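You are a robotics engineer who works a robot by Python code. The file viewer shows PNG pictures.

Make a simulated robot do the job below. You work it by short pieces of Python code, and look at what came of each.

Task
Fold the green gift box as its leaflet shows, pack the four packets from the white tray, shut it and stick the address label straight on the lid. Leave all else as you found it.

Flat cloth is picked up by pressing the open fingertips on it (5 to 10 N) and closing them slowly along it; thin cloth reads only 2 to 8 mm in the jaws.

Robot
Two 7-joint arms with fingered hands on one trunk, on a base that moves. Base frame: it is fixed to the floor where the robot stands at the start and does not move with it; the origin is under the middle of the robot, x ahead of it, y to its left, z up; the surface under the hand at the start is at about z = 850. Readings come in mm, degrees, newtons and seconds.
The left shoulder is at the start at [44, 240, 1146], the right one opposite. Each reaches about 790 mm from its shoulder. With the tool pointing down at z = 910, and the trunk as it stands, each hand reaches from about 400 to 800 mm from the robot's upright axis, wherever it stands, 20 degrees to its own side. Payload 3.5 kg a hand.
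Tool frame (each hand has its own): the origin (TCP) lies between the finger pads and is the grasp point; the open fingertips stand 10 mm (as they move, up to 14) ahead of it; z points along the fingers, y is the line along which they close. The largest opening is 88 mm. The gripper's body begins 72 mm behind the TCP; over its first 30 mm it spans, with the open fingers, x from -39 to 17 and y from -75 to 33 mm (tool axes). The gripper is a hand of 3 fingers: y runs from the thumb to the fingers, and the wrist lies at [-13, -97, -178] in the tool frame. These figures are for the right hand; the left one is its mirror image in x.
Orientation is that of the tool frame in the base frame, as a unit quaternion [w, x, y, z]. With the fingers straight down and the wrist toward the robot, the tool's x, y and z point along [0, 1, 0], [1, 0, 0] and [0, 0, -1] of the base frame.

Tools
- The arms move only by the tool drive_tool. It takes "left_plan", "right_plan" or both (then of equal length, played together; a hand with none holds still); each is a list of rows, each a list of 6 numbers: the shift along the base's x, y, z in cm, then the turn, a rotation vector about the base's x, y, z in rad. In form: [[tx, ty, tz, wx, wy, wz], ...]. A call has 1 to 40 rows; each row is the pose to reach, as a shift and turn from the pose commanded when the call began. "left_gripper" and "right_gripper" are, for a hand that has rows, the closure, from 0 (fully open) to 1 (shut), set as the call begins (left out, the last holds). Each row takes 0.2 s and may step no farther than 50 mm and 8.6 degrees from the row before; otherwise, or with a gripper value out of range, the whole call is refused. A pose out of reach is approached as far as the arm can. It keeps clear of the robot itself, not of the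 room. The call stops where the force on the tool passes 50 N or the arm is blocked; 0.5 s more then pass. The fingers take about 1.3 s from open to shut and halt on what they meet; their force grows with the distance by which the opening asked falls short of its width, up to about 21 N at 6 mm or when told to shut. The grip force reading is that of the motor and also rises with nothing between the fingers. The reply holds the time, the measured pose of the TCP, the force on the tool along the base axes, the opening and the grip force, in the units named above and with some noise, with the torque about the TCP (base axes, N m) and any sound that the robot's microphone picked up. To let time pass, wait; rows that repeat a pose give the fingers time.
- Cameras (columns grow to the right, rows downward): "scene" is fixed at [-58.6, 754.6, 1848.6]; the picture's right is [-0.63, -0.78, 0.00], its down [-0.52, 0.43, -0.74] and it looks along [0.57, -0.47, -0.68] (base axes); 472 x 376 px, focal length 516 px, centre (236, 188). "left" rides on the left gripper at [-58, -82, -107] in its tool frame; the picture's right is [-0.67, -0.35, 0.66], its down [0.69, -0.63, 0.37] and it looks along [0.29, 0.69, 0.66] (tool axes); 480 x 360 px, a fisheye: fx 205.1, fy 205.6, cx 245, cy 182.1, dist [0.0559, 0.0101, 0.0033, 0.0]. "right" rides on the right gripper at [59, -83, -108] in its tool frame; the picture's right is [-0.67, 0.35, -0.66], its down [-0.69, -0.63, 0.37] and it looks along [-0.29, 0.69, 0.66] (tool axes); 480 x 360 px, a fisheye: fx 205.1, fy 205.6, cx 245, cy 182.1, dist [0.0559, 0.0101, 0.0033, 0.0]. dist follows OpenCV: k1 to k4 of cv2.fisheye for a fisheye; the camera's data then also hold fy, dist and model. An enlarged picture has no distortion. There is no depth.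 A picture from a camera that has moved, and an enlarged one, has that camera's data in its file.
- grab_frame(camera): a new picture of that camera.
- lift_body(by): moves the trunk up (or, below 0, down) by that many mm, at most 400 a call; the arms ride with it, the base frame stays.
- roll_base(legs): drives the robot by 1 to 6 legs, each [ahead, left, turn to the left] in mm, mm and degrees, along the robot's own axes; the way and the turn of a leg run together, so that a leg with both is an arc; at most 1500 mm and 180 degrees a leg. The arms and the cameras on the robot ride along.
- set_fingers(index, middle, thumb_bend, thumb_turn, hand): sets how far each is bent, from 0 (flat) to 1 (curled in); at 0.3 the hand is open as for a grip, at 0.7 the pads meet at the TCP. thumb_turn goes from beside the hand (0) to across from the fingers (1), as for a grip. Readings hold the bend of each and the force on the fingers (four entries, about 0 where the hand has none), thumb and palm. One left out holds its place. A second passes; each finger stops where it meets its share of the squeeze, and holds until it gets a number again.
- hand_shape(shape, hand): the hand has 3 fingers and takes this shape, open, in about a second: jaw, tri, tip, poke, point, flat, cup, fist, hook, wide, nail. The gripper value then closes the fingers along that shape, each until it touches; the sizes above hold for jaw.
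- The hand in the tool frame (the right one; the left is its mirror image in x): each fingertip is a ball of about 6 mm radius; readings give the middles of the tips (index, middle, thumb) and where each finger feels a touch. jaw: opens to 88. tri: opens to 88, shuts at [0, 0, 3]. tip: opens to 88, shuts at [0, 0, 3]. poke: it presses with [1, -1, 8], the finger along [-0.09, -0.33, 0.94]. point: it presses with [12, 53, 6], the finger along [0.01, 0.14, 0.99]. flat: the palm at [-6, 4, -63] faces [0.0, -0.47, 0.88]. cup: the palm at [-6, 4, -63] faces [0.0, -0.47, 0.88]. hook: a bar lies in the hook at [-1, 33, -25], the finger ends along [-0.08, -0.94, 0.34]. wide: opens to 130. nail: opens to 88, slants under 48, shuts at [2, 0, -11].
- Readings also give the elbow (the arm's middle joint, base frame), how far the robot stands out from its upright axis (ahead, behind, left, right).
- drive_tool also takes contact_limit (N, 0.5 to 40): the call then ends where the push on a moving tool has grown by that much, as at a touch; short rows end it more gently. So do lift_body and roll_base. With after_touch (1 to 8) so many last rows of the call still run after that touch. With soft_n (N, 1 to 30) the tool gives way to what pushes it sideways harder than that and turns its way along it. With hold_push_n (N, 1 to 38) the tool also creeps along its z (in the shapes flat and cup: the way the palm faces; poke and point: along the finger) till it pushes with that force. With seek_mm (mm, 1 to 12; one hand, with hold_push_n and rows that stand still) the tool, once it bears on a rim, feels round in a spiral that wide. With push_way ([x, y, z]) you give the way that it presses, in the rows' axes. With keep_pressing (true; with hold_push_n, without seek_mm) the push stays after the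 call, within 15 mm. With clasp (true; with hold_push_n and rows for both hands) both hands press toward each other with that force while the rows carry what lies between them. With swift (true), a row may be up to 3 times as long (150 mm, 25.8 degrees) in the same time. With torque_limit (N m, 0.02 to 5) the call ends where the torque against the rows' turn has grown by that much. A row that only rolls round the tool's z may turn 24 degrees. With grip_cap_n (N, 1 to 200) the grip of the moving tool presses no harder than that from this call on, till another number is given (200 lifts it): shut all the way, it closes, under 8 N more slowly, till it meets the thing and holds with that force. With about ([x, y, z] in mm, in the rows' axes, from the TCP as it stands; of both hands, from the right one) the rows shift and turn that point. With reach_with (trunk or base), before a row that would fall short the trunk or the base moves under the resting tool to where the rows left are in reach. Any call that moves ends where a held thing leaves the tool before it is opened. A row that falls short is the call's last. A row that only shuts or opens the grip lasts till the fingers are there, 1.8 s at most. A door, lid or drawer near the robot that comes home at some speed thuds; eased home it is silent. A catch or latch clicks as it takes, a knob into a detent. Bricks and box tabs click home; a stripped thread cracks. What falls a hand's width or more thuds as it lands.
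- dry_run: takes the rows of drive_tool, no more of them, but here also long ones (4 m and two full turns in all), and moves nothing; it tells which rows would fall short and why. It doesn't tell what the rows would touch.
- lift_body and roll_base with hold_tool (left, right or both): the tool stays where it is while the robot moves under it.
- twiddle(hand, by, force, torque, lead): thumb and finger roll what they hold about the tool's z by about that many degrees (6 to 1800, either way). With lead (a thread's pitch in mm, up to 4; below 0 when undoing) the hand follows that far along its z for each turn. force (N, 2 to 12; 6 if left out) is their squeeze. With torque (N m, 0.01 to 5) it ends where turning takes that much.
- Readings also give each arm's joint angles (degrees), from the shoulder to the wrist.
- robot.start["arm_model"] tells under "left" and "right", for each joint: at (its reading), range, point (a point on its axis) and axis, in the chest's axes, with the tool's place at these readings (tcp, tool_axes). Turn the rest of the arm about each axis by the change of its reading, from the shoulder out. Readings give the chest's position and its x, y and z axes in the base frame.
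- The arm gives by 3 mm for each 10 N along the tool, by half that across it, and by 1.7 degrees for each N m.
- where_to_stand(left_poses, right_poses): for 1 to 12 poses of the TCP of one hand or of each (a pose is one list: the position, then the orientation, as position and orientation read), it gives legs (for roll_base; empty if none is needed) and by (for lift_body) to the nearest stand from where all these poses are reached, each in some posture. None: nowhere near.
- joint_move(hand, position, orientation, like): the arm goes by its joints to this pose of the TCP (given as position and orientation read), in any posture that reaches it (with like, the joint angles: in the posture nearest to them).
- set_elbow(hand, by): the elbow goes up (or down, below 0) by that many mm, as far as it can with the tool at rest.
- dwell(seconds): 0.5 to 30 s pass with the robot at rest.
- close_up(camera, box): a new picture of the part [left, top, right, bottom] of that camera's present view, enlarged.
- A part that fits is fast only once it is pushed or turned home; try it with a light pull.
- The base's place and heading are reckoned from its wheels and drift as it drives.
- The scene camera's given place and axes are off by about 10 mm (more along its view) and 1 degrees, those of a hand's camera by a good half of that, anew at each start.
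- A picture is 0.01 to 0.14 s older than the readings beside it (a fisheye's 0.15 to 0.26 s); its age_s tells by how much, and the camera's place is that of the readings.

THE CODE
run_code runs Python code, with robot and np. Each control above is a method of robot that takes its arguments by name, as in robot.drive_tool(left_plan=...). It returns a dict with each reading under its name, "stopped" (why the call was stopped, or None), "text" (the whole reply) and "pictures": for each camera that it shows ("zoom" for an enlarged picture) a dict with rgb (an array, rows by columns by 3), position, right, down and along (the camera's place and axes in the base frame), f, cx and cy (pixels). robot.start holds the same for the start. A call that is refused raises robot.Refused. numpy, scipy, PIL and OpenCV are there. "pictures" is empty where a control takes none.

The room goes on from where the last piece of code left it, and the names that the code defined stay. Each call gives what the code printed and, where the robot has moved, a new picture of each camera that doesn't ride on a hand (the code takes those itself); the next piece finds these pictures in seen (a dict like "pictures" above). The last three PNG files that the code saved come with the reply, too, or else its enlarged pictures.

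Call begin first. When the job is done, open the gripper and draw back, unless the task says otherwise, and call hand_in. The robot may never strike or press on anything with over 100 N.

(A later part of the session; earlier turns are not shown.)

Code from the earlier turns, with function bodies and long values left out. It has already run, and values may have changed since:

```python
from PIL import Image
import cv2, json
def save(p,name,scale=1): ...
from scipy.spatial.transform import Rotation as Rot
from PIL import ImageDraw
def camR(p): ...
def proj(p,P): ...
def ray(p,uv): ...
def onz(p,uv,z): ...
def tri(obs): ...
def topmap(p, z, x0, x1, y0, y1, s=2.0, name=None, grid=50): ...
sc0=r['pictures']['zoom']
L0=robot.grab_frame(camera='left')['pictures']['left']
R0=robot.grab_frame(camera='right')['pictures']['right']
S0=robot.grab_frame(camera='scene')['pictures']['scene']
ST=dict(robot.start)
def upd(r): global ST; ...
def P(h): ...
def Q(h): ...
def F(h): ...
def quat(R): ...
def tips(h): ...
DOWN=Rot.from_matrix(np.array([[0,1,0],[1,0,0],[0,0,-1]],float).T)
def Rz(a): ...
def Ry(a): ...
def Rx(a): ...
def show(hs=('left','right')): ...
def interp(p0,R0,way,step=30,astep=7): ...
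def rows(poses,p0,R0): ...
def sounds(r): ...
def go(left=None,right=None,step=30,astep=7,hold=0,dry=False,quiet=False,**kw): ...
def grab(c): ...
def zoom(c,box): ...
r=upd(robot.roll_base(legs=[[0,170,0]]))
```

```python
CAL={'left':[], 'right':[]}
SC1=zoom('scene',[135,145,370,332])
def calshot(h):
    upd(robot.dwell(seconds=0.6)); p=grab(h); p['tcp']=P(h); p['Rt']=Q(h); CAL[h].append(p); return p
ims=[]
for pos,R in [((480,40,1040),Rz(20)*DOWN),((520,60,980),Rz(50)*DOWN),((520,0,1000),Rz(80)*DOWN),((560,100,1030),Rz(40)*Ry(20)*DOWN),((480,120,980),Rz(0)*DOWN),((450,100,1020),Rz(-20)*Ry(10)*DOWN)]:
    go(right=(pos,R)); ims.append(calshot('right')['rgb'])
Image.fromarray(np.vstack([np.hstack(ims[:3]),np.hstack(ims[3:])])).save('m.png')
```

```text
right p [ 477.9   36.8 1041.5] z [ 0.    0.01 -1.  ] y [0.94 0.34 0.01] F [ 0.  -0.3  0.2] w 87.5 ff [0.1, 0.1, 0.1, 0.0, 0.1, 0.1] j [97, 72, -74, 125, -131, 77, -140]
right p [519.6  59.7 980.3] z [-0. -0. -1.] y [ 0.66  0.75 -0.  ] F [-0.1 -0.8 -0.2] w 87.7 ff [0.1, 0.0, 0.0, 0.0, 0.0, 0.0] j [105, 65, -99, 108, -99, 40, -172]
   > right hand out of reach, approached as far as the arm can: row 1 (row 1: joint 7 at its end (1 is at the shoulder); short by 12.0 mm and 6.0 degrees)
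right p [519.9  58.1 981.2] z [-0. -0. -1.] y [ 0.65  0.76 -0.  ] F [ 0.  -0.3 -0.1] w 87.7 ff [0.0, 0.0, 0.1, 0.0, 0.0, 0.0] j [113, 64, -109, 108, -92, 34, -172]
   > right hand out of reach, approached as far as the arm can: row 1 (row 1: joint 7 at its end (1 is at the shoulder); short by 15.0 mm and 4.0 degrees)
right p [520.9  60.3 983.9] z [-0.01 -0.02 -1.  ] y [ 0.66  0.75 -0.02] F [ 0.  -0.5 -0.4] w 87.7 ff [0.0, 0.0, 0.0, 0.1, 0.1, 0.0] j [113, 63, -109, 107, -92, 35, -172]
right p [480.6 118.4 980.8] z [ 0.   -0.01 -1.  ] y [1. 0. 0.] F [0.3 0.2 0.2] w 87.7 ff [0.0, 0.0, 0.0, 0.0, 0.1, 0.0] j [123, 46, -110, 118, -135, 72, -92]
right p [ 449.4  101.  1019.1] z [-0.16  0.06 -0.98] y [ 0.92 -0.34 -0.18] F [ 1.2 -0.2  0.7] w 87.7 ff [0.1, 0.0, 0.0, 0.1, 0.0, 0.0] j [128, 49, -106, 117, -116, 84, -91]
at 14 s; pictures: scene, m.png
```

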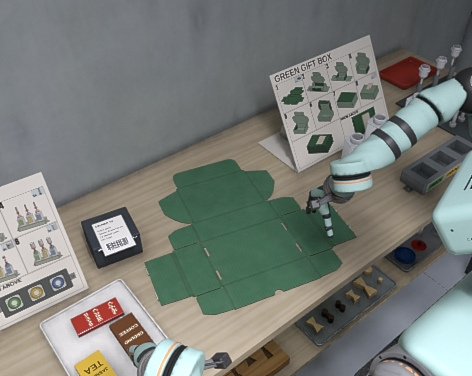

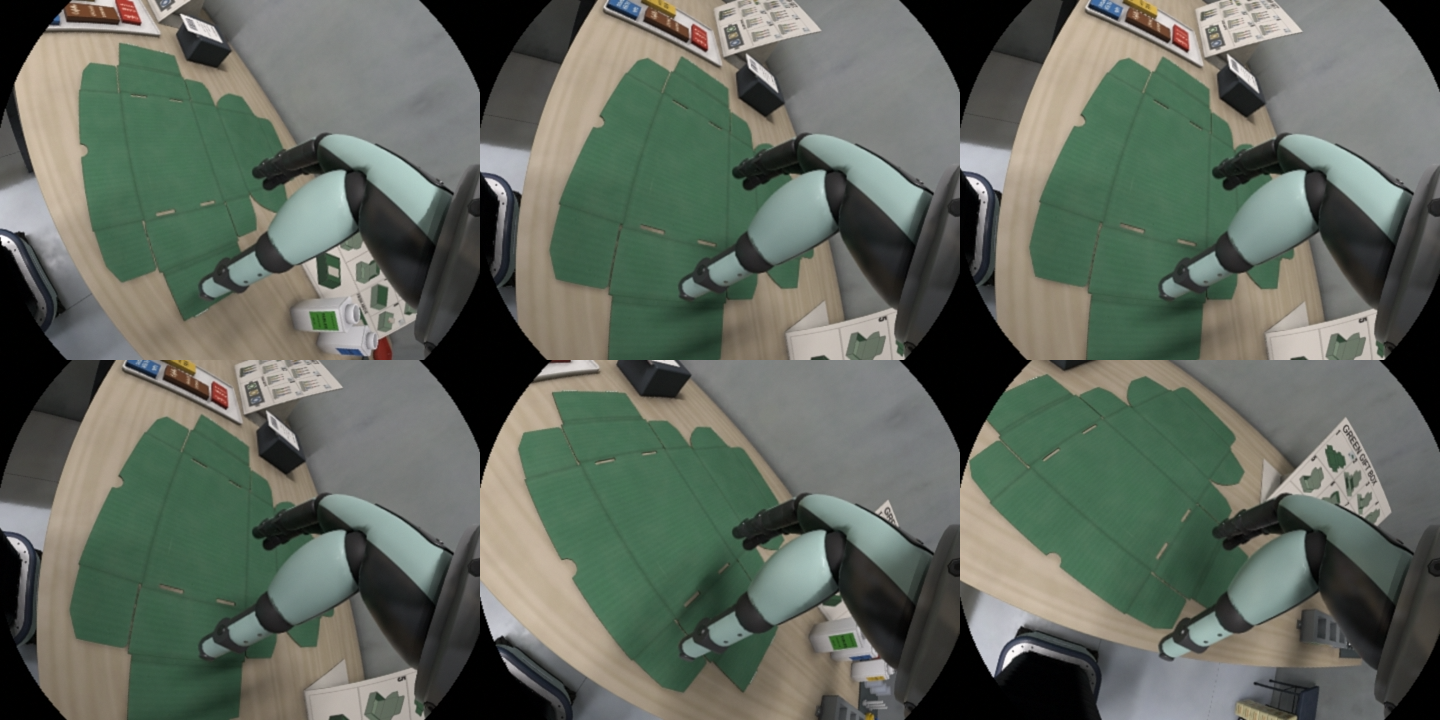

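```python
from scipy.optimize import least_squares
AM=robot.start['arm_model']
def chest():
    A=np.array(ST['chest axes']).T; u,s,vt=np.linalg.svd(A); return np.array(ST['chest position'],float),u@vt
def rodr(a,t):
    K=np.array([[0,-a[2],a[1]],[a[2],0,-a[0]],[-a[1],a[0],0]]); return np.eye(3)+np.sin(t)*K+(1-np.cos(t))*K@K
for h in AM:
    m=AM[h]; m['ax']=np.array([np.array(a)/np.linalg.norm(a) for a in m['axis']]); m['pt']=np.array(m['point']); m['rg']=np.array(m['range']); m['q0']=np.array(m['at'])
    u,s,vt=np.linalg.svd(np.array(m['tool_axes']).T); m['Rt']=u@vt
def fk(h,q,ch=None):
    m=AM[h]; c,Rc=ch or chest(); R=Rc.copy(); t=c.copy(); pts=[]; axs=[]
    for i in range(7):
        pts.append(R@m['pt'][i]+t); axs.append(R@m['ax'][i])
        Ri=rodr(m['ax'][i],np.radians(q[i]-m['q0'][i])); t=t+R@(m['pt'][i]-Ri@m['pt'][i]); R=R@Ri
    return R@np.array(m['tcp'])+t,R@m['Rt'],np.array(pts),np.array(axs)
def ik(h,p,R,q,ch=None,it=60,marg=3):
    m=AM[h]; q=np.array(q,float); Rm=R.as_matrix(); p=np.array(p,float); ch=ch or chest()
    lo,hi=m['rg'][:,0]+marg,m['rg'][:,1]-marg
    for k in range(it):
        t,Rt,pts,axs=fk(h,q,ch)
        e=np.r_[p-t,200*Rot.from_matrix(Rm@Rt.T).as_rotvec()]
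        if np.linalg.norm(e)<0.3: break
        J=np.vstack([np.cross(axs,t-pts).T,200*axs.T])
        dq=J.T@np.linalg.solve(J@J.T+100*np.eye(6),e)
        fr=~(((q<=lo)&(dq<0))|((q>=hi)&(dq>0)))
        if not fr.all():
            J=J*fr; dq=J.T@np.linalg.solve(J@J.T+100*np.eye(6),e)
        dq=np.degrees(dq); dq*=min(1,20/np.abs(dq).max()); q=np.clip(q+dq,lo,hi)
    return q,np.linalg.norm(e)
def margin(h,q): 
    rg=AM[h]['rg']; return np.minimum(q-rg[:,0],rg[:,1]-q).min()
def iks(h,p,R,n=60,ch=None,seed=0):
    rg=AM[h]['rg']; rs=np.random.RandomState(seed); out=[]
    for i in range(n):
        q,e=ik(h,p,R,rs.uniform(rg[:,0],rg[:,1]),ch)
        if e<1: out.append(q)
    out.sort(key=lambda q:-margin(h,q)); return out
def J(h): return np.array(ST[h+'_joint angles'])
for h in('left','right'):
    t,Rt,pts,axs=fk(h,J(h)); print(h,t-P(h),np.degrees((Rot.from_matrix(Rt)*Q(h).inv()).as_rotvec()),pts[3],ST[h+'_elbow'])
    print((pts-t)@Rt, (axs@Rt)[-1])
for q in iks('right',(550,50,880),DOWN,60)[:25]: 
    print(np.round(q),round(margin('right',q)),fk('right',q)[2][3].round(),fk('right',q)[2][5].round())
```

```text
left [-3.22 -0.24  1.34] [ 0.13 -0.06  0.1 ] [   1.6   707.65 1112.32] [1.6, 707.6, 1114.2]
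[[-259.4  -283.88  -79.92]
 [-192.57 -291.65  -82.57]
 [-105.77 -312.41  -68.3 ]
 [ 104.67 -336.07  -47.76]
 [  93.05 -252.02  -92.68]
 [  12.68  -96.92 -177.89]
 [  12.62  -63.77 -133.99]] [-0.  -0.6 -0.8]
right [-1.99 -1.14  2.01] [ 0.09 -0.11 -0.11] [ 315.12 -142.17 1332.56] [314.9, -142.6, 1332.3]
[[-233.17 -351.56  -65.29]
 [-280.56 -318.44  -99.9 ]
 [-286.14 -253.27 -162.16]
 [-271.91  -93.43 -301.91]
 [-181.63  -79.52 -272.51]
 [ -12.69  -96.93 -177.89]
 [ -12.7   -63.84 -133.95]] [-0.   0.6  0.8]
[  44.   21.  -25.  103.   51. -114.   77.] 41 [ 264. -137.  929.] [ 453.   37. 1058.]
[  50.   32.  -37.  103.   58. -108.   86.] 41 [ 285. -179.  970.] [ 453.   37. 1058.]
[ 69.  48. -65. 104.  66. -91. 100.] 40 [ 321. -218. 1073.] [ 453.   37. 1058.]
[  38.    2.   -8.  103.   35. -117.   57.] 25 [233. -52. 896.] [ 453.   37. 1058.]
[  38.   -3.   -4.  103.   31. -116.   52.] 20 [227. -31. 894.] [ 453.   37. 1058.]
[ 115.   43. -127.  104. -141.   49.  -82.] 20 [ 351. -136. 1263.] [ 453.   37. 1058.]
[  37.   -8.    0.  103.   25. -115.   45.] 15 [220.  -6. 895.] [ 453.   37. 1058.]
[ 38.   3.  -9. 103. 138. 117. 160.] 12 [235. -58. 897.] [ 453.   37. 1058.]
[ 38. -15.   7. 103. 125. 112. 143.] 8 [212.  29. 901.] [ 453.   37. 1058.]
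[  38.  -16.    7.  103.   17. -112.   36.] 7 [212.  30. 901.] [ 453.   37. 1058.]
[  81.   51.  -81.  104. -159.   80. -120.] 5 [ 335. -215. 1128.] [ 453.   37. 1058.]
[  38.  -18.    9.  103.   15. -110.   33.] 5 [210.  40. 904.] [ 453.   37. 1058.]
[  38.  -18.    9.  103.   15. -110.   33.] 5 [210.  40. 904.] [ 453.   37. 1058.]
[  38.  -18.    9.  103.   15. -110.   33.] 5 [210.  41. 905.] [ 453.   37. 1058.]
[ 39. -19.  10. 103. 123. 110. 141.] 4 [209.  44. 906.] [ 453.   37. 1058.]
[ 39. -19.  11. 103. 123. 110. 141.] 4 [209.  47. 907.] [ 453.   37. 1058.]
[ 40.  11. -16. 103. 145. 117. 168.] 4 [247. -94. 906.] [ 453.   37. 1058.]
[ 126.   32. -143.  103.   57.  -34.  137.] 4 [ 346.  -75. 1300.] [ 453.   37. 1058.]
[  78.   51.  -77.  104. -161.   83. -123.] 3 [ 332. -217. 1115.] [ 453.   37. 1058.]
[  78.   51.  -77.  104. -161.   83. -123.] 3 [ 332. -217. 1115.] [ 453.   37. 1058.]
[ 39. -20.  11. 103. 122. 109. 140.] 3 [208.  48. 907.] [ 453.   37. 1058.]
[ 126.   32. -144.  103. -141.   34.  -60.] 3 [ 346.  -73. 1301.] [ 453.   37. 1058.]
[  78.   51.  -77.  104. -161.   83. -123.] 3 [ 332. -217. 1114.] [ 453.   37. 1058.]
[  77.   51.  -77.  104. -161.   83. -124.] 3 [ 332. -217. 1113.] [ 453.   37. 1058.]
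[ 126.   32. -144.  103. -140.   34.  -60.] 3 [ 346.  -72. 1301.] [ 453.   37. 1058.]
at 14 s; pictures: none, as the robot has not moved
```

```python
for h,p,R in(('left',(520,330,1000),Rz(-30)*DOWN),('right',(520,20,1000),Rz(30)*DOWN),('left',(550,250,870),Rz(-90)*DOWN),('right',(550,100,870),Rz(90)*DOWN)):
    print(h,p)
    for q in iks(h,p,R,60)[:8]: 
        print(np.round(q),round(margin(h,q)),fk(h,q)[2][3].round(),fk(h,q)[2][5].round())
```

```text
left (520, 330, 1000)
[  51.   39.  -16.  112.   91. -118.   58.] 32 [ 288.  556. 1001.] [ 442.  389. 1178.]
[ 61.  58. -37. 113.  92. -92.  57.] 31 [ 285.  612. 1087.] [ 442.  389. 1178.]
[ 67.  64. -45. 113.  92. -84.  57.] 31 [ 283.  622. 1119.] [ 442.  389. 1178.]
[  49.   24.   -4.  112.   91. -137.   58.] 27 [288. 493. 958.] [ 442.  389. 1178.]
[ 127.   67. -125.  114. -106.   31. -140.] 22 [ 273.  574. 1319.] [ 442.  389. 1178.]
[ 131.   65. -131.  114. -104.   27. -138.] 16 [ 273.  563. 1332.] [ 442.  389. 1178.]
[ 49.  18.   1. 112. 155. 145. 123.] 9 [288. 464. 947.] [ 442.  389. 1178.]
[ 49.  18.   1. 112. 155. 145. 123.] 9 [288. 464. 947.] [ 442.  389. 1178.]
right (520, 20, 1000)
[  52.   38.  -17.  112.   90. -119.   59.] 32 [ 292. -207. 1000.] [ 442.  -39. 1178.]
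[ 62.  56. -37. 113.  91. -94.  58.] 31 [ 290. -264. 1083.] [ 442.  -40. 1178.]
[ 67.  61. -45. 113.  91. -86.  58.] 31 [ 289. -273. 1113.] [ 442.  -39. 1178.]
[  49.   24.   -6.  112.   90. -136.   59.] 28 [ 290. -150.  961.] [ 442.  -40. 1178.]
[ 129.   65. -127.  113. -106.   30. -137.] 20 [ 277. -222. 1326.] [ 442.  -39. 1178.]
[ 132.   63. -131.  113. -105.   27. -135.] 16 [ 276. -213. 1336.] [ 442.  -39. 1178.]
[ 49.  17.  -0. 112. 154. 145. 124.] 10 [ 289. -117.  948.] [ 442.  -39. 1178.]
[ 49.  17.  -1. 112. 155. 144. 125.] 9 [ 289. -119.  948.] [ 442.  -39. 1178.]
left (550, 250, 870)
[ 60.  32. -37.  73. 111. -92. -25.] 53 [ 323.  502. 1013.] [ 563.  347. 1048.]
[ 90.  45. -95.  74. -60.  53. 101.] 52 [ 356.  517. 1154.] [ 563.  347. 1048.]
[ 58.  29. -32.  73. 109. -98. -24.] 52 [ 319.  492. 1000.] [ 562.  347. 1048.]
[  56.   25.  -25.   73.  106. -104.  -22.] 48 [315. 478. 985.] [ 563.  347. 1048.]
[  61.   32.  -38.   73. -123.   92.  100.] 41 [ 324.  503. 1014.] [ 563.  347. 1048.]
[  57.   27.  -28.   73. -135.  101.   95.] 29 [317. 485. 992.] [ 562.  347. 1048.]
[ 85.  45. -86.  74. 141. -57. -46.] 23 [ 352.  523. 1134.] [ 563.  347. 1048.]
[ 87.  46. -89.  74. 143. -56. -47.] 21 [ 354.  522. 1140.] [ 563.  347. 1048.]
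right (550, 100, 870)
[ 61.  30. -37.  72. 110. -93. -25.] 53 [ 325. -154. 1012.] [ 563.    3. 1048.]
[ 90.  44. -95.  73. -60.  53. 102.] 52 [ 358. -169. 1153.] [ 563.    3. 1048.]
[ 59.  27. -31.  72. 108. -98. -23.] 50 [ 320. -143.  998.] [ 563.    3. 1048.]
[  57.   23.  -25.   72.  104. -104.  -22.] 46 [ 316. -130.  985.] [ 563.    3. 1048.]
[  61.   31.  -39.   73. -123.   92.  100.] 41 [ 325. -156. 1015.] [ 563.    3. 1048.]
[  57.   25.  -27.   72. -138.  102.   94.] 26 [ 317. -134.  989.] [ 563.    3. 1048.]
[ 85.  44. -86.  73. 140. -57. -45.] 24 [ 354. -176. 1131.] [ 563.    3. 1048.]
[ 108.   37. -128.   73.  -12.   43.   77.] 19 [ 367. -118. 1220.] [ 563.    3. 1048.]
at 14 s; pictures: none, as the robot has not moved
```

```python
def jmove(h,p,R,like):
    q,e=ik(h,p,R,like)
    r=upd(robot.joint_move(hand=h,position=[float(a) for a in p],orientation=quat(R),like=[float(a) for a in q])); sounds(r); show(h); return r
NAT=[55,42,-22,112,90,-112,58]
go(right=((470,60,1110),Rz(0)*DOWN))
try:
    jmove('right',(500,20,1100),Rz(30)*DOWN,NAT)
    jmove('left',(480,400,1100),Rz(-30)*DOWN,NAT)
except robot.Refused as e: print(e)
```

```text
right p [ 469.5   60.2 1111.6] z [-0.  0. -1.] y [ 1. -0. -0.] F [ 0.5  1.2 -0.2] w 87.7 ff [0.0, 0.0, 0.1, 0.0, 0.1, 0.0] j [136, 65, -105, 121, -116, 77, -116]
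right p [ 499.    20.4 1098.8] z [-0. -0. -1.] y [ 0.87  0.5  -0.  ] F [-0.1  0.4 -0.3] w 87.8 ff [0.1, 0.1, 0.0, 0.0, 0.1, 0.1] j [70, 53, -24, 114, 110, -117, 70]
left p [ 480.   400.  1099.4] z [-0. -0. -1.] y [ 0.87 -0.5  -0.  ] F [-0.3  0.2 -0.5] w 87.5 ff [0.1, 0.1, 0.1, 0.0, 0.0, 0.0] j [59, 66, -14, 117, 116, -113, 61]
at 22 s; pictures: scene
```

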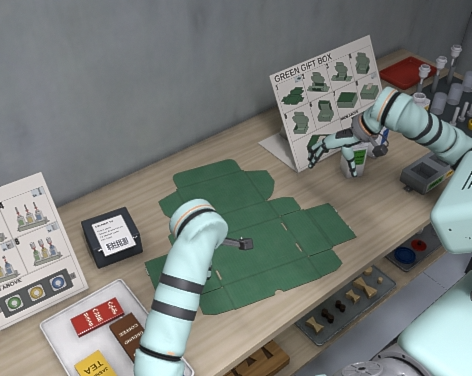

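```python
MIR=np.diag([1,-1,1.]); MX=np.diag([-1,1,1.])
def mirR(R): return Rot.from_matrix(MIR@R.as_matrix()@MX)
def mirP(p,yc=172): return np.array([p[0],2*yc-p[1],p[2]],float)
ims=[]
lst=[((540,0,1000),Rz(75)*DOWN),((600,10,1020),Rz(100)*Ry(10)*DOWN),((520,10,1040),Rz(45)*Ry(20)*DOWN),((500,20,980),Rz(15)*DOWN)]
for pos,R in lst:
    go(right=(pos,R),left=(mirP(pos),mirR(R))); ims.append(calshot('right')['rgb']); ims.append(calshot('left')['rgb'])
Image.fromarray(np.vstack([np.hstack(ims[0::2]),np.hstack(ims[1::2])])).save('m.png')
```

```text
left p [ 540.9  343.8 1000.9] z [ 0. -0. -1.] y [ 0.26 -0.97  0.  ] F [-0.2 -0.6 -1.4] w 87.5 ff [0.1, 0.0, 0.0, 0.0, 0.1, 0.0] j [58, 41, -15, 90, 120, -116, 6]
right p [ 540.4    0.7 1000. ] z [-0.01  0.   -1.  ] y [0.26 0.97 0.  ] F [0.6 0.8 0.3] w 87.8 ff [0.1, 0.0, 0.0, 0.0, 0.0, 0.0] j [58, 39, -13, 90, 119, -119, 7]
left p [ 600.   334.9 1018.7] z [ 0.03  0.17 -0.98] y [-0.17 -0.97 -0.18] F [ 0.6  0.3 -0.9] w 87.5 ff [0.0, 0.0, 0.0, 0.0, 0.1, 0.1] j [80, 33, -25, 56, 130, -135, -16]
right p [ 600.8    8.9 1020.7] z [ 0.04 -0.17 -0.98] y [-0.17  0.97 -0.17] F [ 0.4 -0.4  0.3] w 87.8 ff [0.0, 0.0, 0.0, 0.0, 0.0, 0.0] j [80, 31, -23, 54, 129, -137, -16]
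left p [ 519.5  333.1 1040.6] z [-0.24  0.24 -0.94] y [ 0.67 -0.67 -0.34] F [ 0.3 -0.3  0.3] w 87.5 ff [0.1, 0.0, 0.1, 0.0, 0.1, 0.0] j [76, 51, -38, 95, 122, -122, 52]
right p [ 519.6   11.2 1040.3] z [-0.25 -0.24 -0.94] y [ 0.66  0.66 -0.35] F [0.5 0.3 0.1] w 87.8 ff [0.0, 0.0, 0.1, 0.0, 0.1, 0.0] j [76, 49, -38, 94, 122, -123, 52]
left p [498.7 324.7 980.6] z [ 0.   -0.01 -1.  ] y [ 0.97 -0.26  0.  ] F [-0.7 -0.9 -0.8] w 87.5 ff [0.1, 0.0, 0.0, 0.0, 0.0, 0.1] j [57, 54, -34, 122, 85, -108, 83]
right p [499.6  19.  981.5] z [-0.  0. -1.] y [0.96 0.26 0.  ] F [-0.2 -0.2  0.6] w 87.8 ff [0.0, 0.0, 0.1, 0.0, 0.0, 0.0] j [56, 52, -33, 121, 85, -110, 83]
at 36 s; pictures: scene, m.png
```

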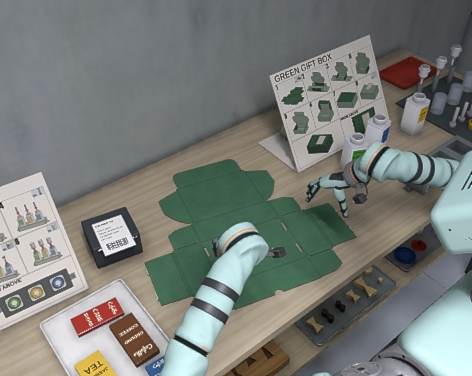

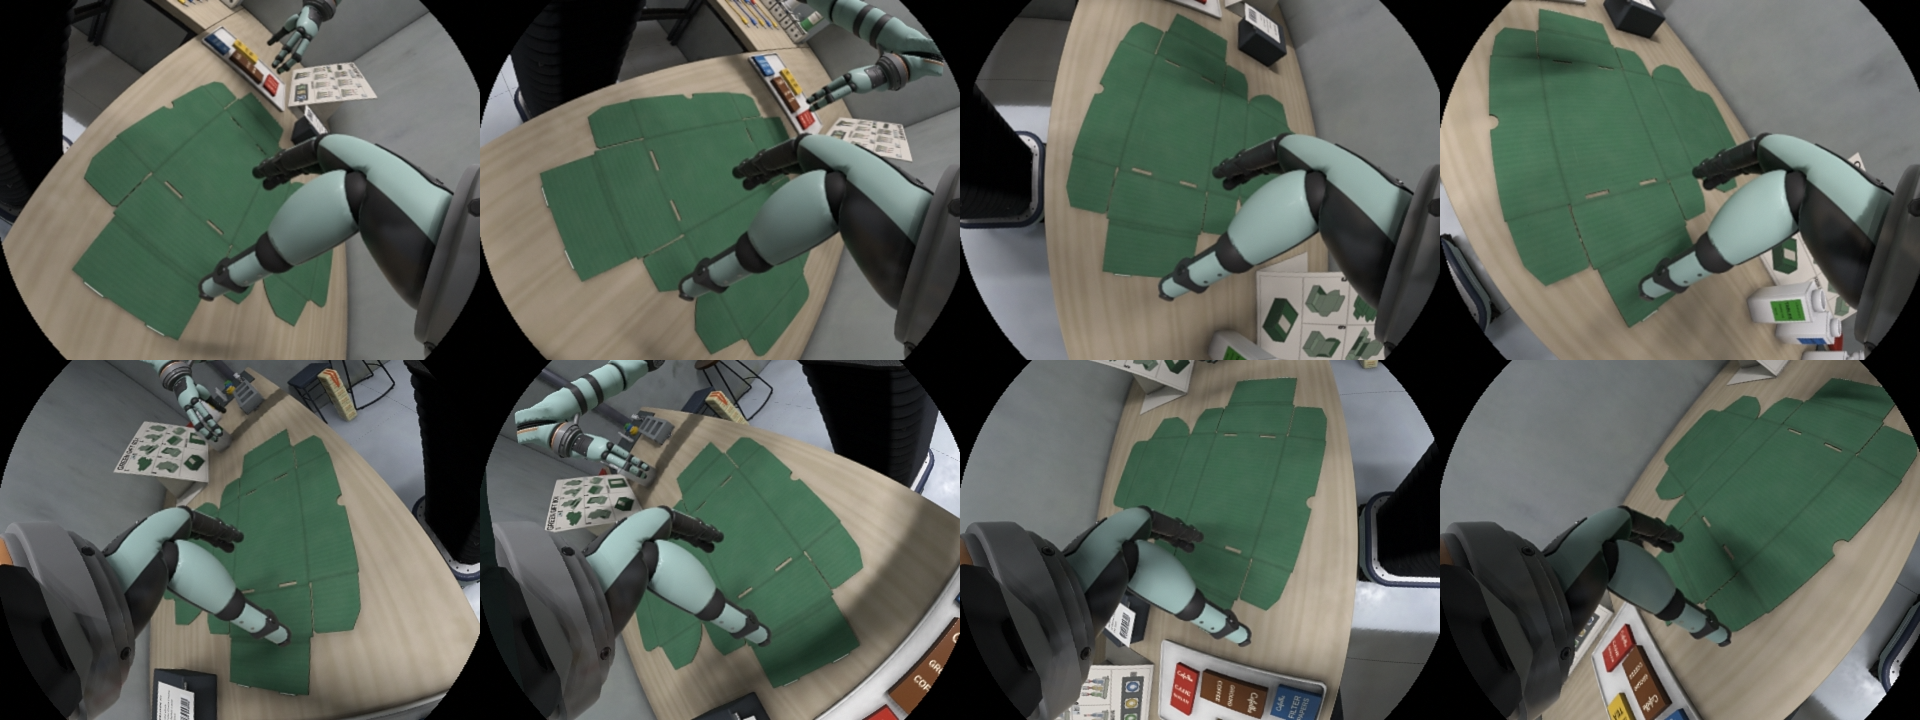

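```python
from scipy.spatial import cKDTree
from scipy import ndimage as ndi
def rays(p,uv):
    uv=np.asarray(uv,float); u,v=uv[:,0],uv[:,1]
    if p.get('model')=='fisheye':
        x=(u-p['cx'])/p['f']; y=(v-p['cy'])/p['fy']; td=np.hypot(x,y)+1e-12; k=p['dist']; th=td.copy()
        for _ in range(10):
            th-=(th*(1+k[0]*th**2+k[1]*th**4+k[2]*th**6)-td)/(1+3*k[0]*th**2+5*k[1]*th**4+7*k[2]*th**6)
        d=np.stack([np.sin(th)*x/td,np.sin(th)*y/td,np.cos(th)],1)
    else:
        d=np.stack([(u-p['cx'])/p['f'],(v-p['cy'])/p['f'],np.ones_like(u)],1); d/=np.linalg.norm(d,axis=1)[:,None]
    return d   # camera axes
def edgepts(p):
    a=p['rgb'].astype(float); a=ndi.gaussian_filter(a,(0.6,0.6,0))
    g=a[...,1]-a[...,0]; lum=a.mean(2)
    green=(g>18)&(a[...,1]>a[...,2]+8)&(lum<125); wood=(g<-6)&(a[...,0]>a[...,2]+12)&(lum>90)
    lab,n=ndi.label(green); 
    if n==0: return np.zeros((0,2))
    sz=ndi.sum(green,lab,range(1,n+1)); green=np.isin(lab,1+np.where(sz>300)[0])
    g0=(np.median(g[green])+np.median(g[wood]))/2
    ok=(ndi.distance_transform_edt(~green)<=2.5)&(ndi.distance_transform_edt(~ndi.binary_erosion(wood,iterations=1))<=3.5)
    f=g-g0; out=[]
    m=(f[:,:-1]*f[:,1:]<0)&ok[:,:-1]; v,u=np.nonzero(m); out.append(np.c_[u+f[v,u]/(f[v,u]-f[v,u+1]),v])
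    m=(f[:-1]*f[1:]<0)&ok[:-1]; v,u=np.nonzero(m); out.append(np.c_[u,v+f[v,u]/(f[v,u]-f[v+1,u])])
    return np.vstack(out)
def adj(p,x):
    q=dict(p); R=camR(p); q['position']=np.array(p['position'])+R.T@x[:3]
    R2=Rot.from_rotvec(np.radians(x[3:6])).as_matrix()@R; q['right'],q['down'],q['along']=R2; return q
def toplane(p,d,z):
    D=d@camR(p); o=np.array(p['position']); return (o+D*((z-o[2])/D[:,2])[:,None])[:,:2]
SCS=[sc0,SC1]
dS=np.vstack([rays(p,edgepts(p)) for p in SCS])
obs=[(h,p,rays(p,edgepts(p))) for h in CAL for p in CAL[h]]
print(len(dS),[len(o[2]) for o in obs])
def unpack(x): return {'scene':x[0:6],'left':x[6:12],'right':x[12:18]},x[18]
x=np.zeros(19); x[18]=852
for it,thr in enumerate([25,20,12,8,5,3,3,2.5,2.5]):
    C,z=unpack(x); A=toplane(adj(sc0,C['scene']),dS,z); T=cKDTree(A)
    _,nn=T.query(A,8); N=np.array([np.linalg.svd(A[i]-A[i].mean(0))[2][1] for i in nn])
    M=[]
    for h,p,d in obs:
        B=toplane(adj(p,C[h]),d,z); dist,idx=T.query(B); k=dist<thr
        rng=np.linalg.norm(np.c_[B,np.full(len(B),z)]-p['position'],axis=1)
        M.append((k,idx[k],(300/rng[k])**1.5))
    def res(x):
        C,z=unpack(x); A=toplane(adj(sc0,C['scene']),dS,z); o=[]
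        for (h,p,d),(k,idx,w) in zip(obs,M):
            B=toplane(adj(p,C[h]),d[k],z); o.append(((B-A[idx])*N[idx]).sum(1)*w)
        o.append(x[:18]/np.array([10,10,15,1,1,1]+[5,5,5,.6,.6,.6]*2)*4)
        return np.concatenate(o)
    s=least_squares(res,x,loss='soft_l1',f_scale=1.0); x=s.x
    print(it,np.sqrt(np.mean(s.fun**2)).round(2),len(s.fun),x)
XC,ZB=unpack(x)
```

```text
2689 [470, 545, 545, 562, 841, 782, 817, 762, 973, 989, 812, 907, 672, 959]
0 3.39 9746 [ -9.94  -9.53   2.79  -0.17  -0.27  -0.27  -4.83   1.02 -10.85  -0.51  -0.01  -0.51  -1.66   1.29  10.21   0.07  -0.18  -0.38 854.88]
1 0.66 10645 [ -8.56  -5.95 -10.94  -0.38  -0.17  -0.36  -3.61   0.93 -13.69  -0.41   0.17  -0.58  -2.38   2.11   9.57   0.02  -0.18  -0.33 853.21]
2 0.6 10636 [ -8.72  -5.92 -11.36  -0.38  -0.18  -0.37  -3.61   0.96 -13.73  -0.41   0.18  -0.58  -2.4    2.11   9.54   0.02  -0.18  -0.33 853.17]
3 0.59 10632 [ -8.71  -5.93 -11.44  -0.38  -0.17  -0.37  -3.59   0.95 -13.74  -0.41   0.18  -0.58  -2.4    2.11   9.53   0.02  -0.18  -0.33 853.16]
4 0.59 10603 [ -8.75  -5.91 -11.49  -0.38  -0.18  -0.37  -3.59   0.96 -13.74  -0.41   0.18  -0.58  -2.41   2.12   9.52   0.02  -0.18  -0.33 853.15]
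5 0.57 10401 [ -8.37  -5.85 -11.45  -0.38  -0.16  -0.37  -3.59   0.91 -13.78  -0.41   0.18  -0.58  -2.31   2.08   9.53   0.02  -0.17  -0.32 853.19]
6 0.56 10383 [ -8.25  -5.83 -11.42  -0.39  -0.16  -0.37  -3.6    0.89 -13.79  -0.41   0.18  -0.58  -2.27   2.06   9.52   0.03  -0.16  -0.32 853.22]
7 0.55 10173 [ -8.07  -5.91 -11.33  -0.38  -0.15  -0.37  -3.64   0.87 -13.78  -0.41   0.18  -0.58  -2.25   2.04   9.56   0.02  -0.16  -0.31 853.25]
8 0.55 10163 [ -8.07  -5.96 -11.27  -0.38  -0.15  -0.37  -3.67   0.86 -13.78  -0.41   0.18  -0.58  -2.23   2.02   9.56   0.02  -0.16  -0.31 853.28]
at 36 s; pictures: none, as the robot has not moved
```

```python
_p=CAL['left'][0]; MOUNT={h:np.mean([camR(p)@p['Rt'].as_matrix() for p in CAL[h]],0) for h in CAL}
for h in MOUNT:
    u,s,vt=np.linalg.svd(MOUNT[h]); MOUNT[h]=u@vt
SCR=camR(S0)
def fix(p,c):
    R0=SCR if c=='scene' else MOUNT[c]@Q(c).as_matrix().T
    x=XC[c]; q=dict(p); q['position']=np.array(p['position'])+R0.T@x[:3]
    W=R0.T@Rot.from_rotvec(np.radians(x[3:6])).as_matrix()@R0
    Rn=camR(p)@W; q['right'],q['down'],q['along']=Rn; return q
def grab(c): return fix(robot.grab_frame(camera=c)['pictures'][c],c)
def zoom(c,box): return fix(robot.close_up(camera=c,box=[int(b) for b in box])['pictures']['zoom'],c)
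print(np.abs(camR(fix(sc0,'scene'))-camR(adj(sc0,XC['scene']))).max())
A=toplane(fix(sc0,'scene'),dS,ZB)
# box frame: u left, v away
def boxmap(p,c,ang,z,u0,u1,v0,v1,s=2,name=None,grid=20):
    vs=v1-(np.arange(int((v1-v0)*s))+.5)/s; us=u1-(np.arange(int((u1-u0)*s))+.5)/s
    V,U=np.meshgrid(vs,us,indexing='ij'); a=np.radians(ang)
    Pw=np.stack([c[0]+V*np.cos(a)-U*np.sin(a),c[1]+V*np.sin(a)+U*np.cos(a),np.full_like(U,z)],-1)
    uv=proj(p,Pw).astype(np.float32); im=Image.fromarray(cv2.remap(p['rgb'],uv[...,0],uv[...,1],cv2.INTER_CUBIC))
    if grid:
        d=ImageDraw.Draw(im,'RGBA')
        for x in range(int(np.ceil(v0/grid)*grid),int(v1)+1,grid):
            v=(v1-x)*s; d.line([(0,v),(im.width,v)],fill=(255,255,0,50)); d.text((2,v+1),str(x),fill=(255,0,0))
        for y in range(int(np.ceil(u0/grid)*grid),int(u1)+1,grid):
            u=(u1-y)*s; d.line([(u,0),(u,im.height)],fill=(255,255,0,50)); d.text((u+2,2),str(y),fill=(255,0,0))
    if name: im.save(name)
    return im
# symmetry axis fit
T=cKDTree(A)
def symres(x):
    a=np.radians(x[1]); n=np.array([-np.sin(a),np.cos(a)]); d=(A-np.array([585,x[0]]))@n
    return np.minimum(T.query(A-2*d[:,None]*n)[0],6)
s=least_squares(symres,[185,-15.3],loss='soft_l1'); s=least_squares(symres,s.x,loss='cauchy'); print(s.x,np.median(s.fun))
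BC=np.array([585,s.x[0]]); BA=s.x[1]
a=boxmap(fix(SC1,'scene'),BC,BA,ZB,-290,290,-170,380,2.2,'t0.png')
```

```text
5.551115123125783e-16
[177.42 -15.97] 0.425502046999168
at 36 s; pictures: t0.png
```

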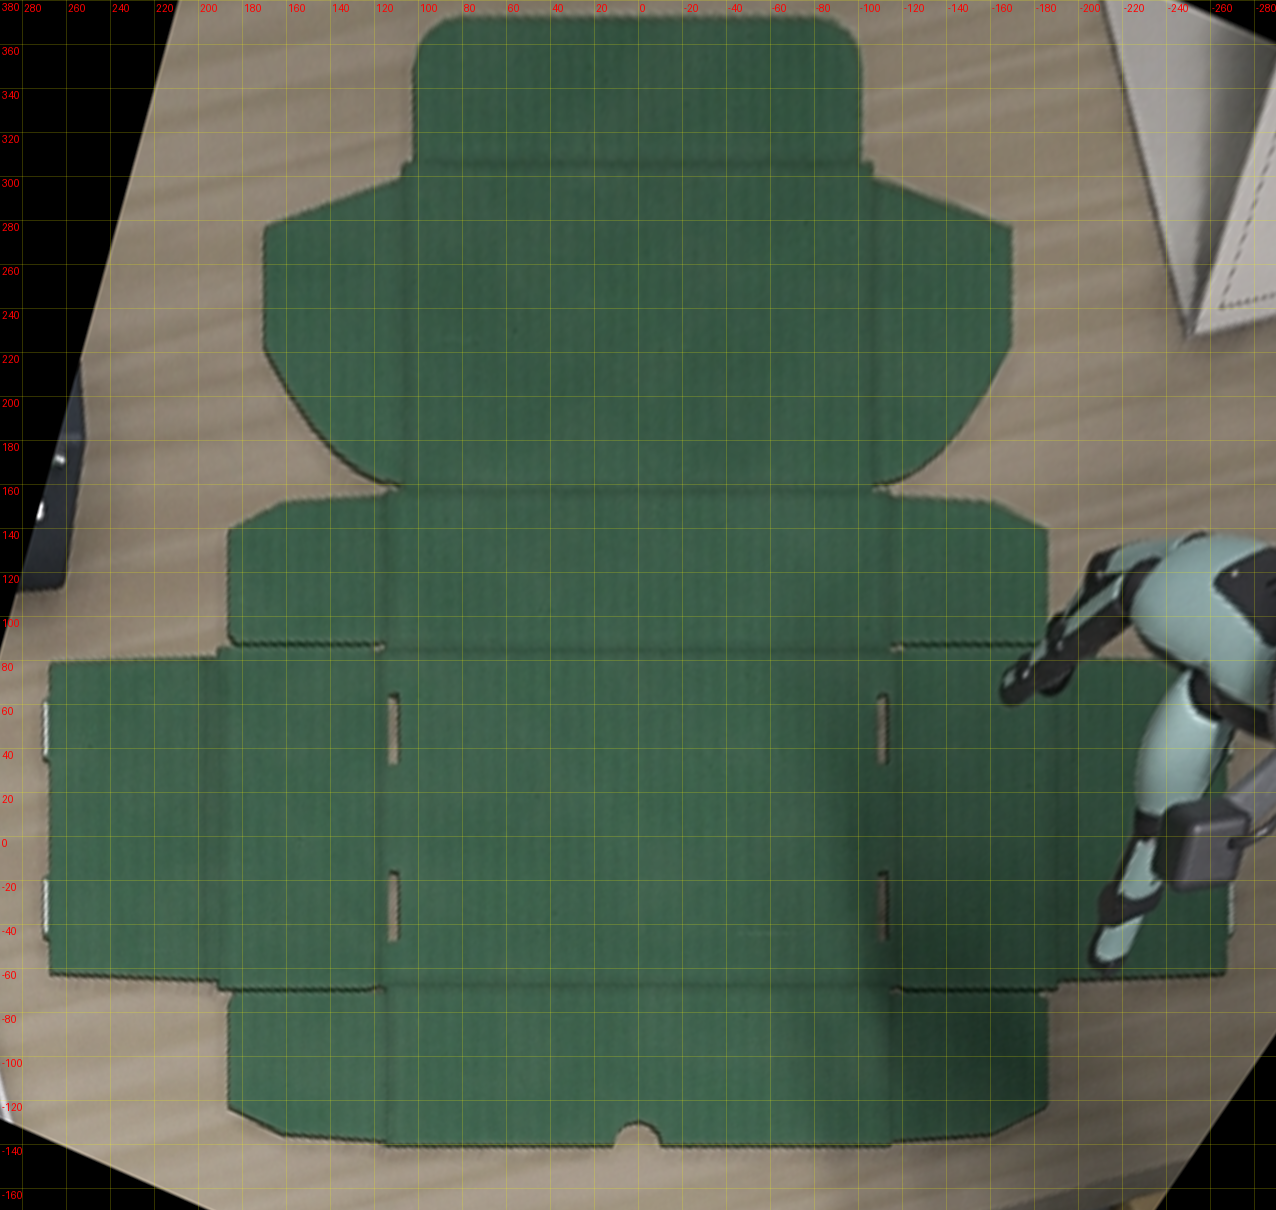

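```python
BC=BC+8.25*np.array([np.cos(np.radians(BA)),np.sin(np.radians(BA))]); print(BC,BA)
r=upd(robot.hand_shape(shape='nail',hand='right')); print(ST['right_fingertips'],ST['right_bend'],ST['right_grip_width'])
for g in (0.3,0.45,0.6,0.8,1.0,0.6):
    upd(robot.drive_tool(right_plan=[[0]*6]*2,right_gripper=g)); print(g,ST['right_fingertips'],ST['right_bend'],ST['right_grip_width'],ST['right_grasp_force'])
p=grab('right'); save(p,'a.png',2)
z=zoom('right',[190,150,350,290]); save(z,'b.png',2)
z=zoom('scene',[290,150,380,230]); save(z,'c.png',2)
```

```text
[592.93 175.15] -15.970141889735961
[[2.0, 48.9, 2.2], [-6.7, -3.5, -38.5], [-0.3, -49.4, 0.7]] [0.3, 0.92, 0.33, 0.97] 87.4
0.3 [[0.3, 35.5, -2.6], [-7.9, -3.0, -39.7], [0.1, -37.2, -4.7]] [0.45, 0.93, 0.38, 1.0] 61.5 0.2
0.45 [[0.5, 29.0, -9.8], [-6.8, -2.9, -39.5], [0.2, -31.3, -9.9]] [0.54, 0.93, 0.38, 1.0] 48.9 0.1
0.6 [[1.2, 23.2, -11.1], [-6.5, -3.6, -39.4], [0.9, -23.6, -12.5]] [0.63, 0.93, 0.43, 1.0] 35.1 0.1
0.8 [[1.8, 12.9, -10.5], [-6.5, -3.6, -39.4], [2.4, -13.0, -13.5]] [0.73, 0.94, 0.5, 1.0] 17.2 0.1
1.0 [[4.2, 1.5, -10.8], [-6.8, -3.2, -40.8], [1.9, -6.8, -12.1]] [0.76, 0.94, 0.55, 1.0] 0.0 21.0
0.6 [[1.2, 23.8, -11.0], [-7.2, -3.1, -39.1], [0.4, -24.8, -10.9]] [0.63, 0.93, 0.42, 1.0] 34.8 0.2
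at 46 s; pictures: scene, a.png, b.png, c.png
```

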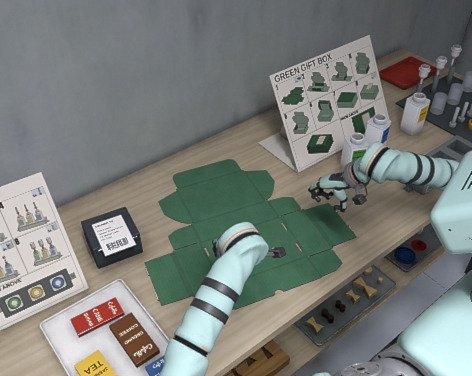

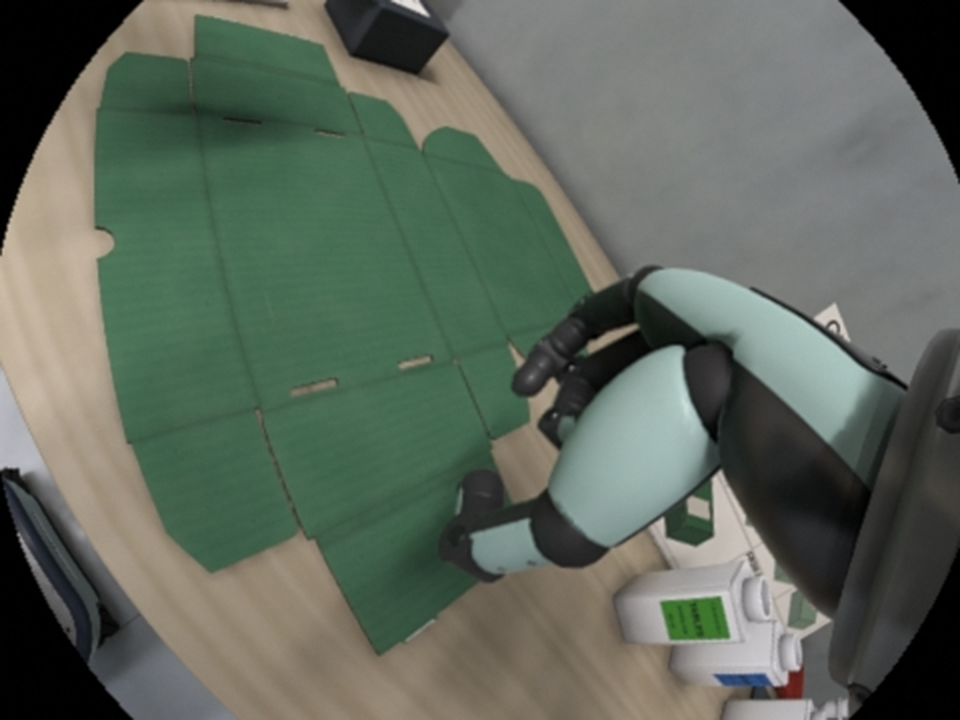

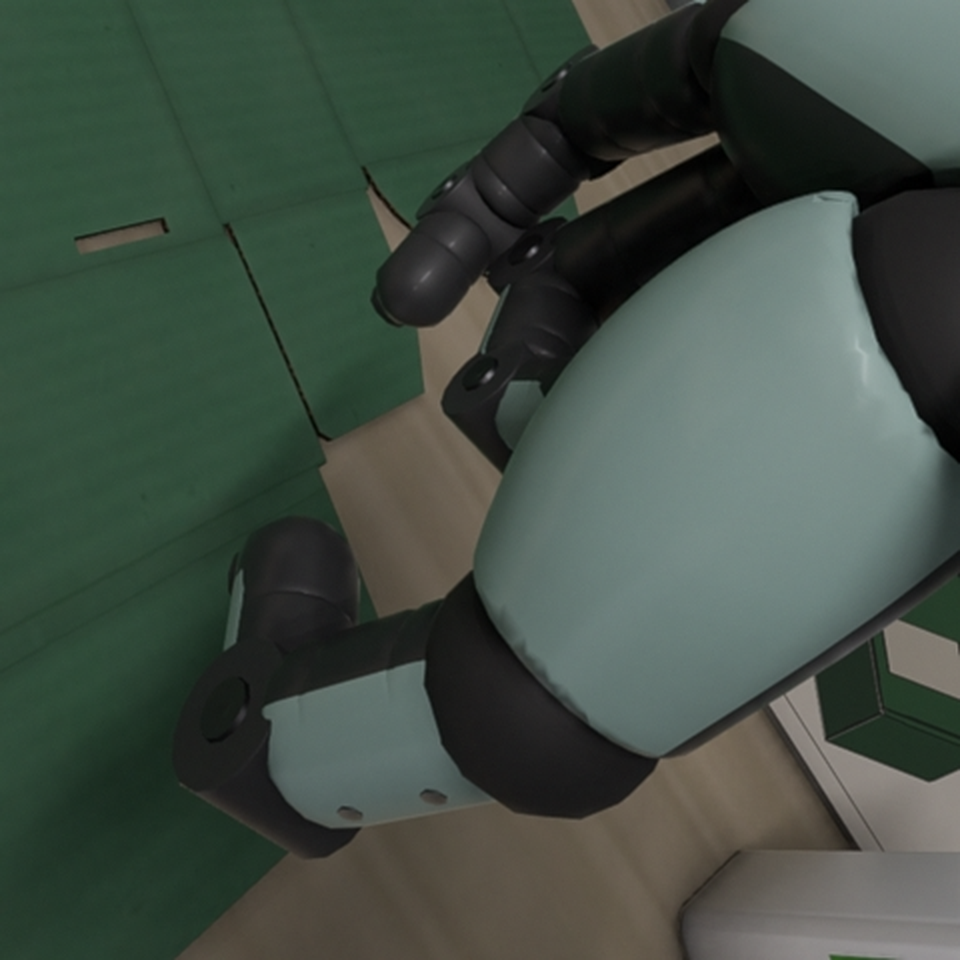

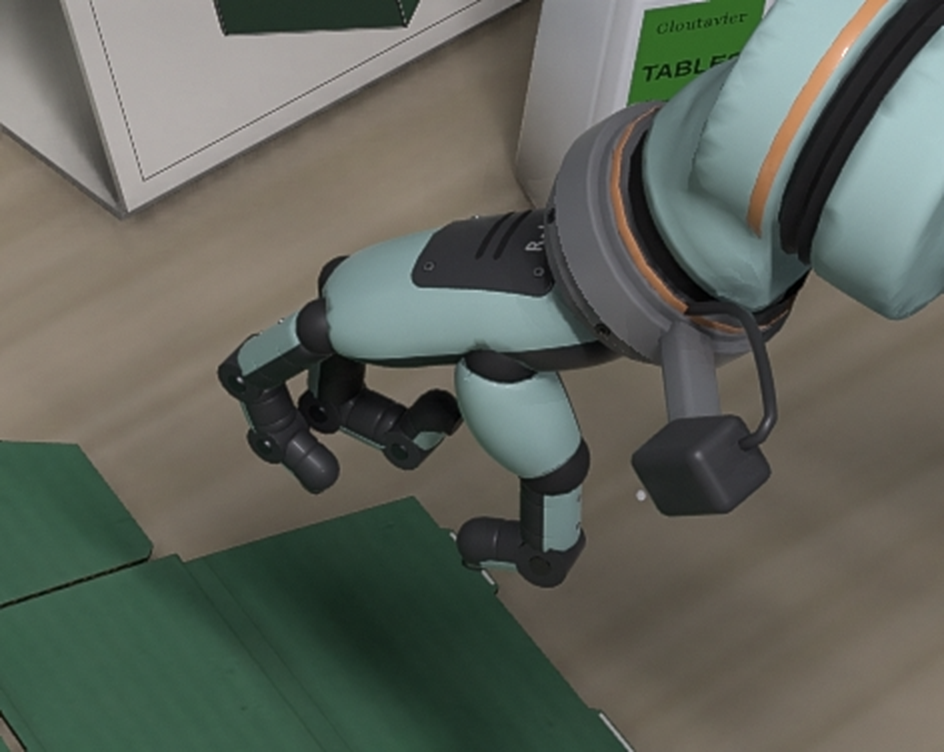

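```python
go(left=((560,330,915),Rz(-90)*DOWN))
go(right=((500,190,1030),Rz(0)*DOWN))
p=grab('left'); save(p,'a.png',2)
def zoomat(c,Pw,half,p=None):
    p=p or grab(c); u,v=proj(p,Pw); W,H=p['rgb'].shape[1],p['rgb'].shape[0]
    hw=half*W/H if c=='scene' else half
    b=[max(0,u-hw),max(0,v-half),min(W,u+hw),min(H,v+half)]
    return zoom(c,b)
z=zoomat('left',P('right')+[0,0,15],45); save(z,'b.png',2); print(z['rgb'].shape, p['position'])
```

```text
left p [561.3 330.  914.9] z [ 0.01  0.   -1.  ] y [-0. -1. -0.] F [ 0.5 -0.2 -0.1] w 87.5 ff [0.0, 0.0, 0.0, 0.0, 0.0, 0.1] j [59, 40, -28, 75, 120, -105, -24]
right p [ 501.1  192.1 1029.9] z [-0.   -0.01 -1.  ] y [ 1. -0. -0.] F [0.3 0.5 0. ] w 34.8 ff [0.0, 0.0, 0.0, 0.0, 0.0, 0.1] j [87, 28, -55, 103, 96, -132, 128]
(480, 480, 3) [ 501.99  421.93 1030.68]
at 50 s; pictures: scene, a.png, b.png
```

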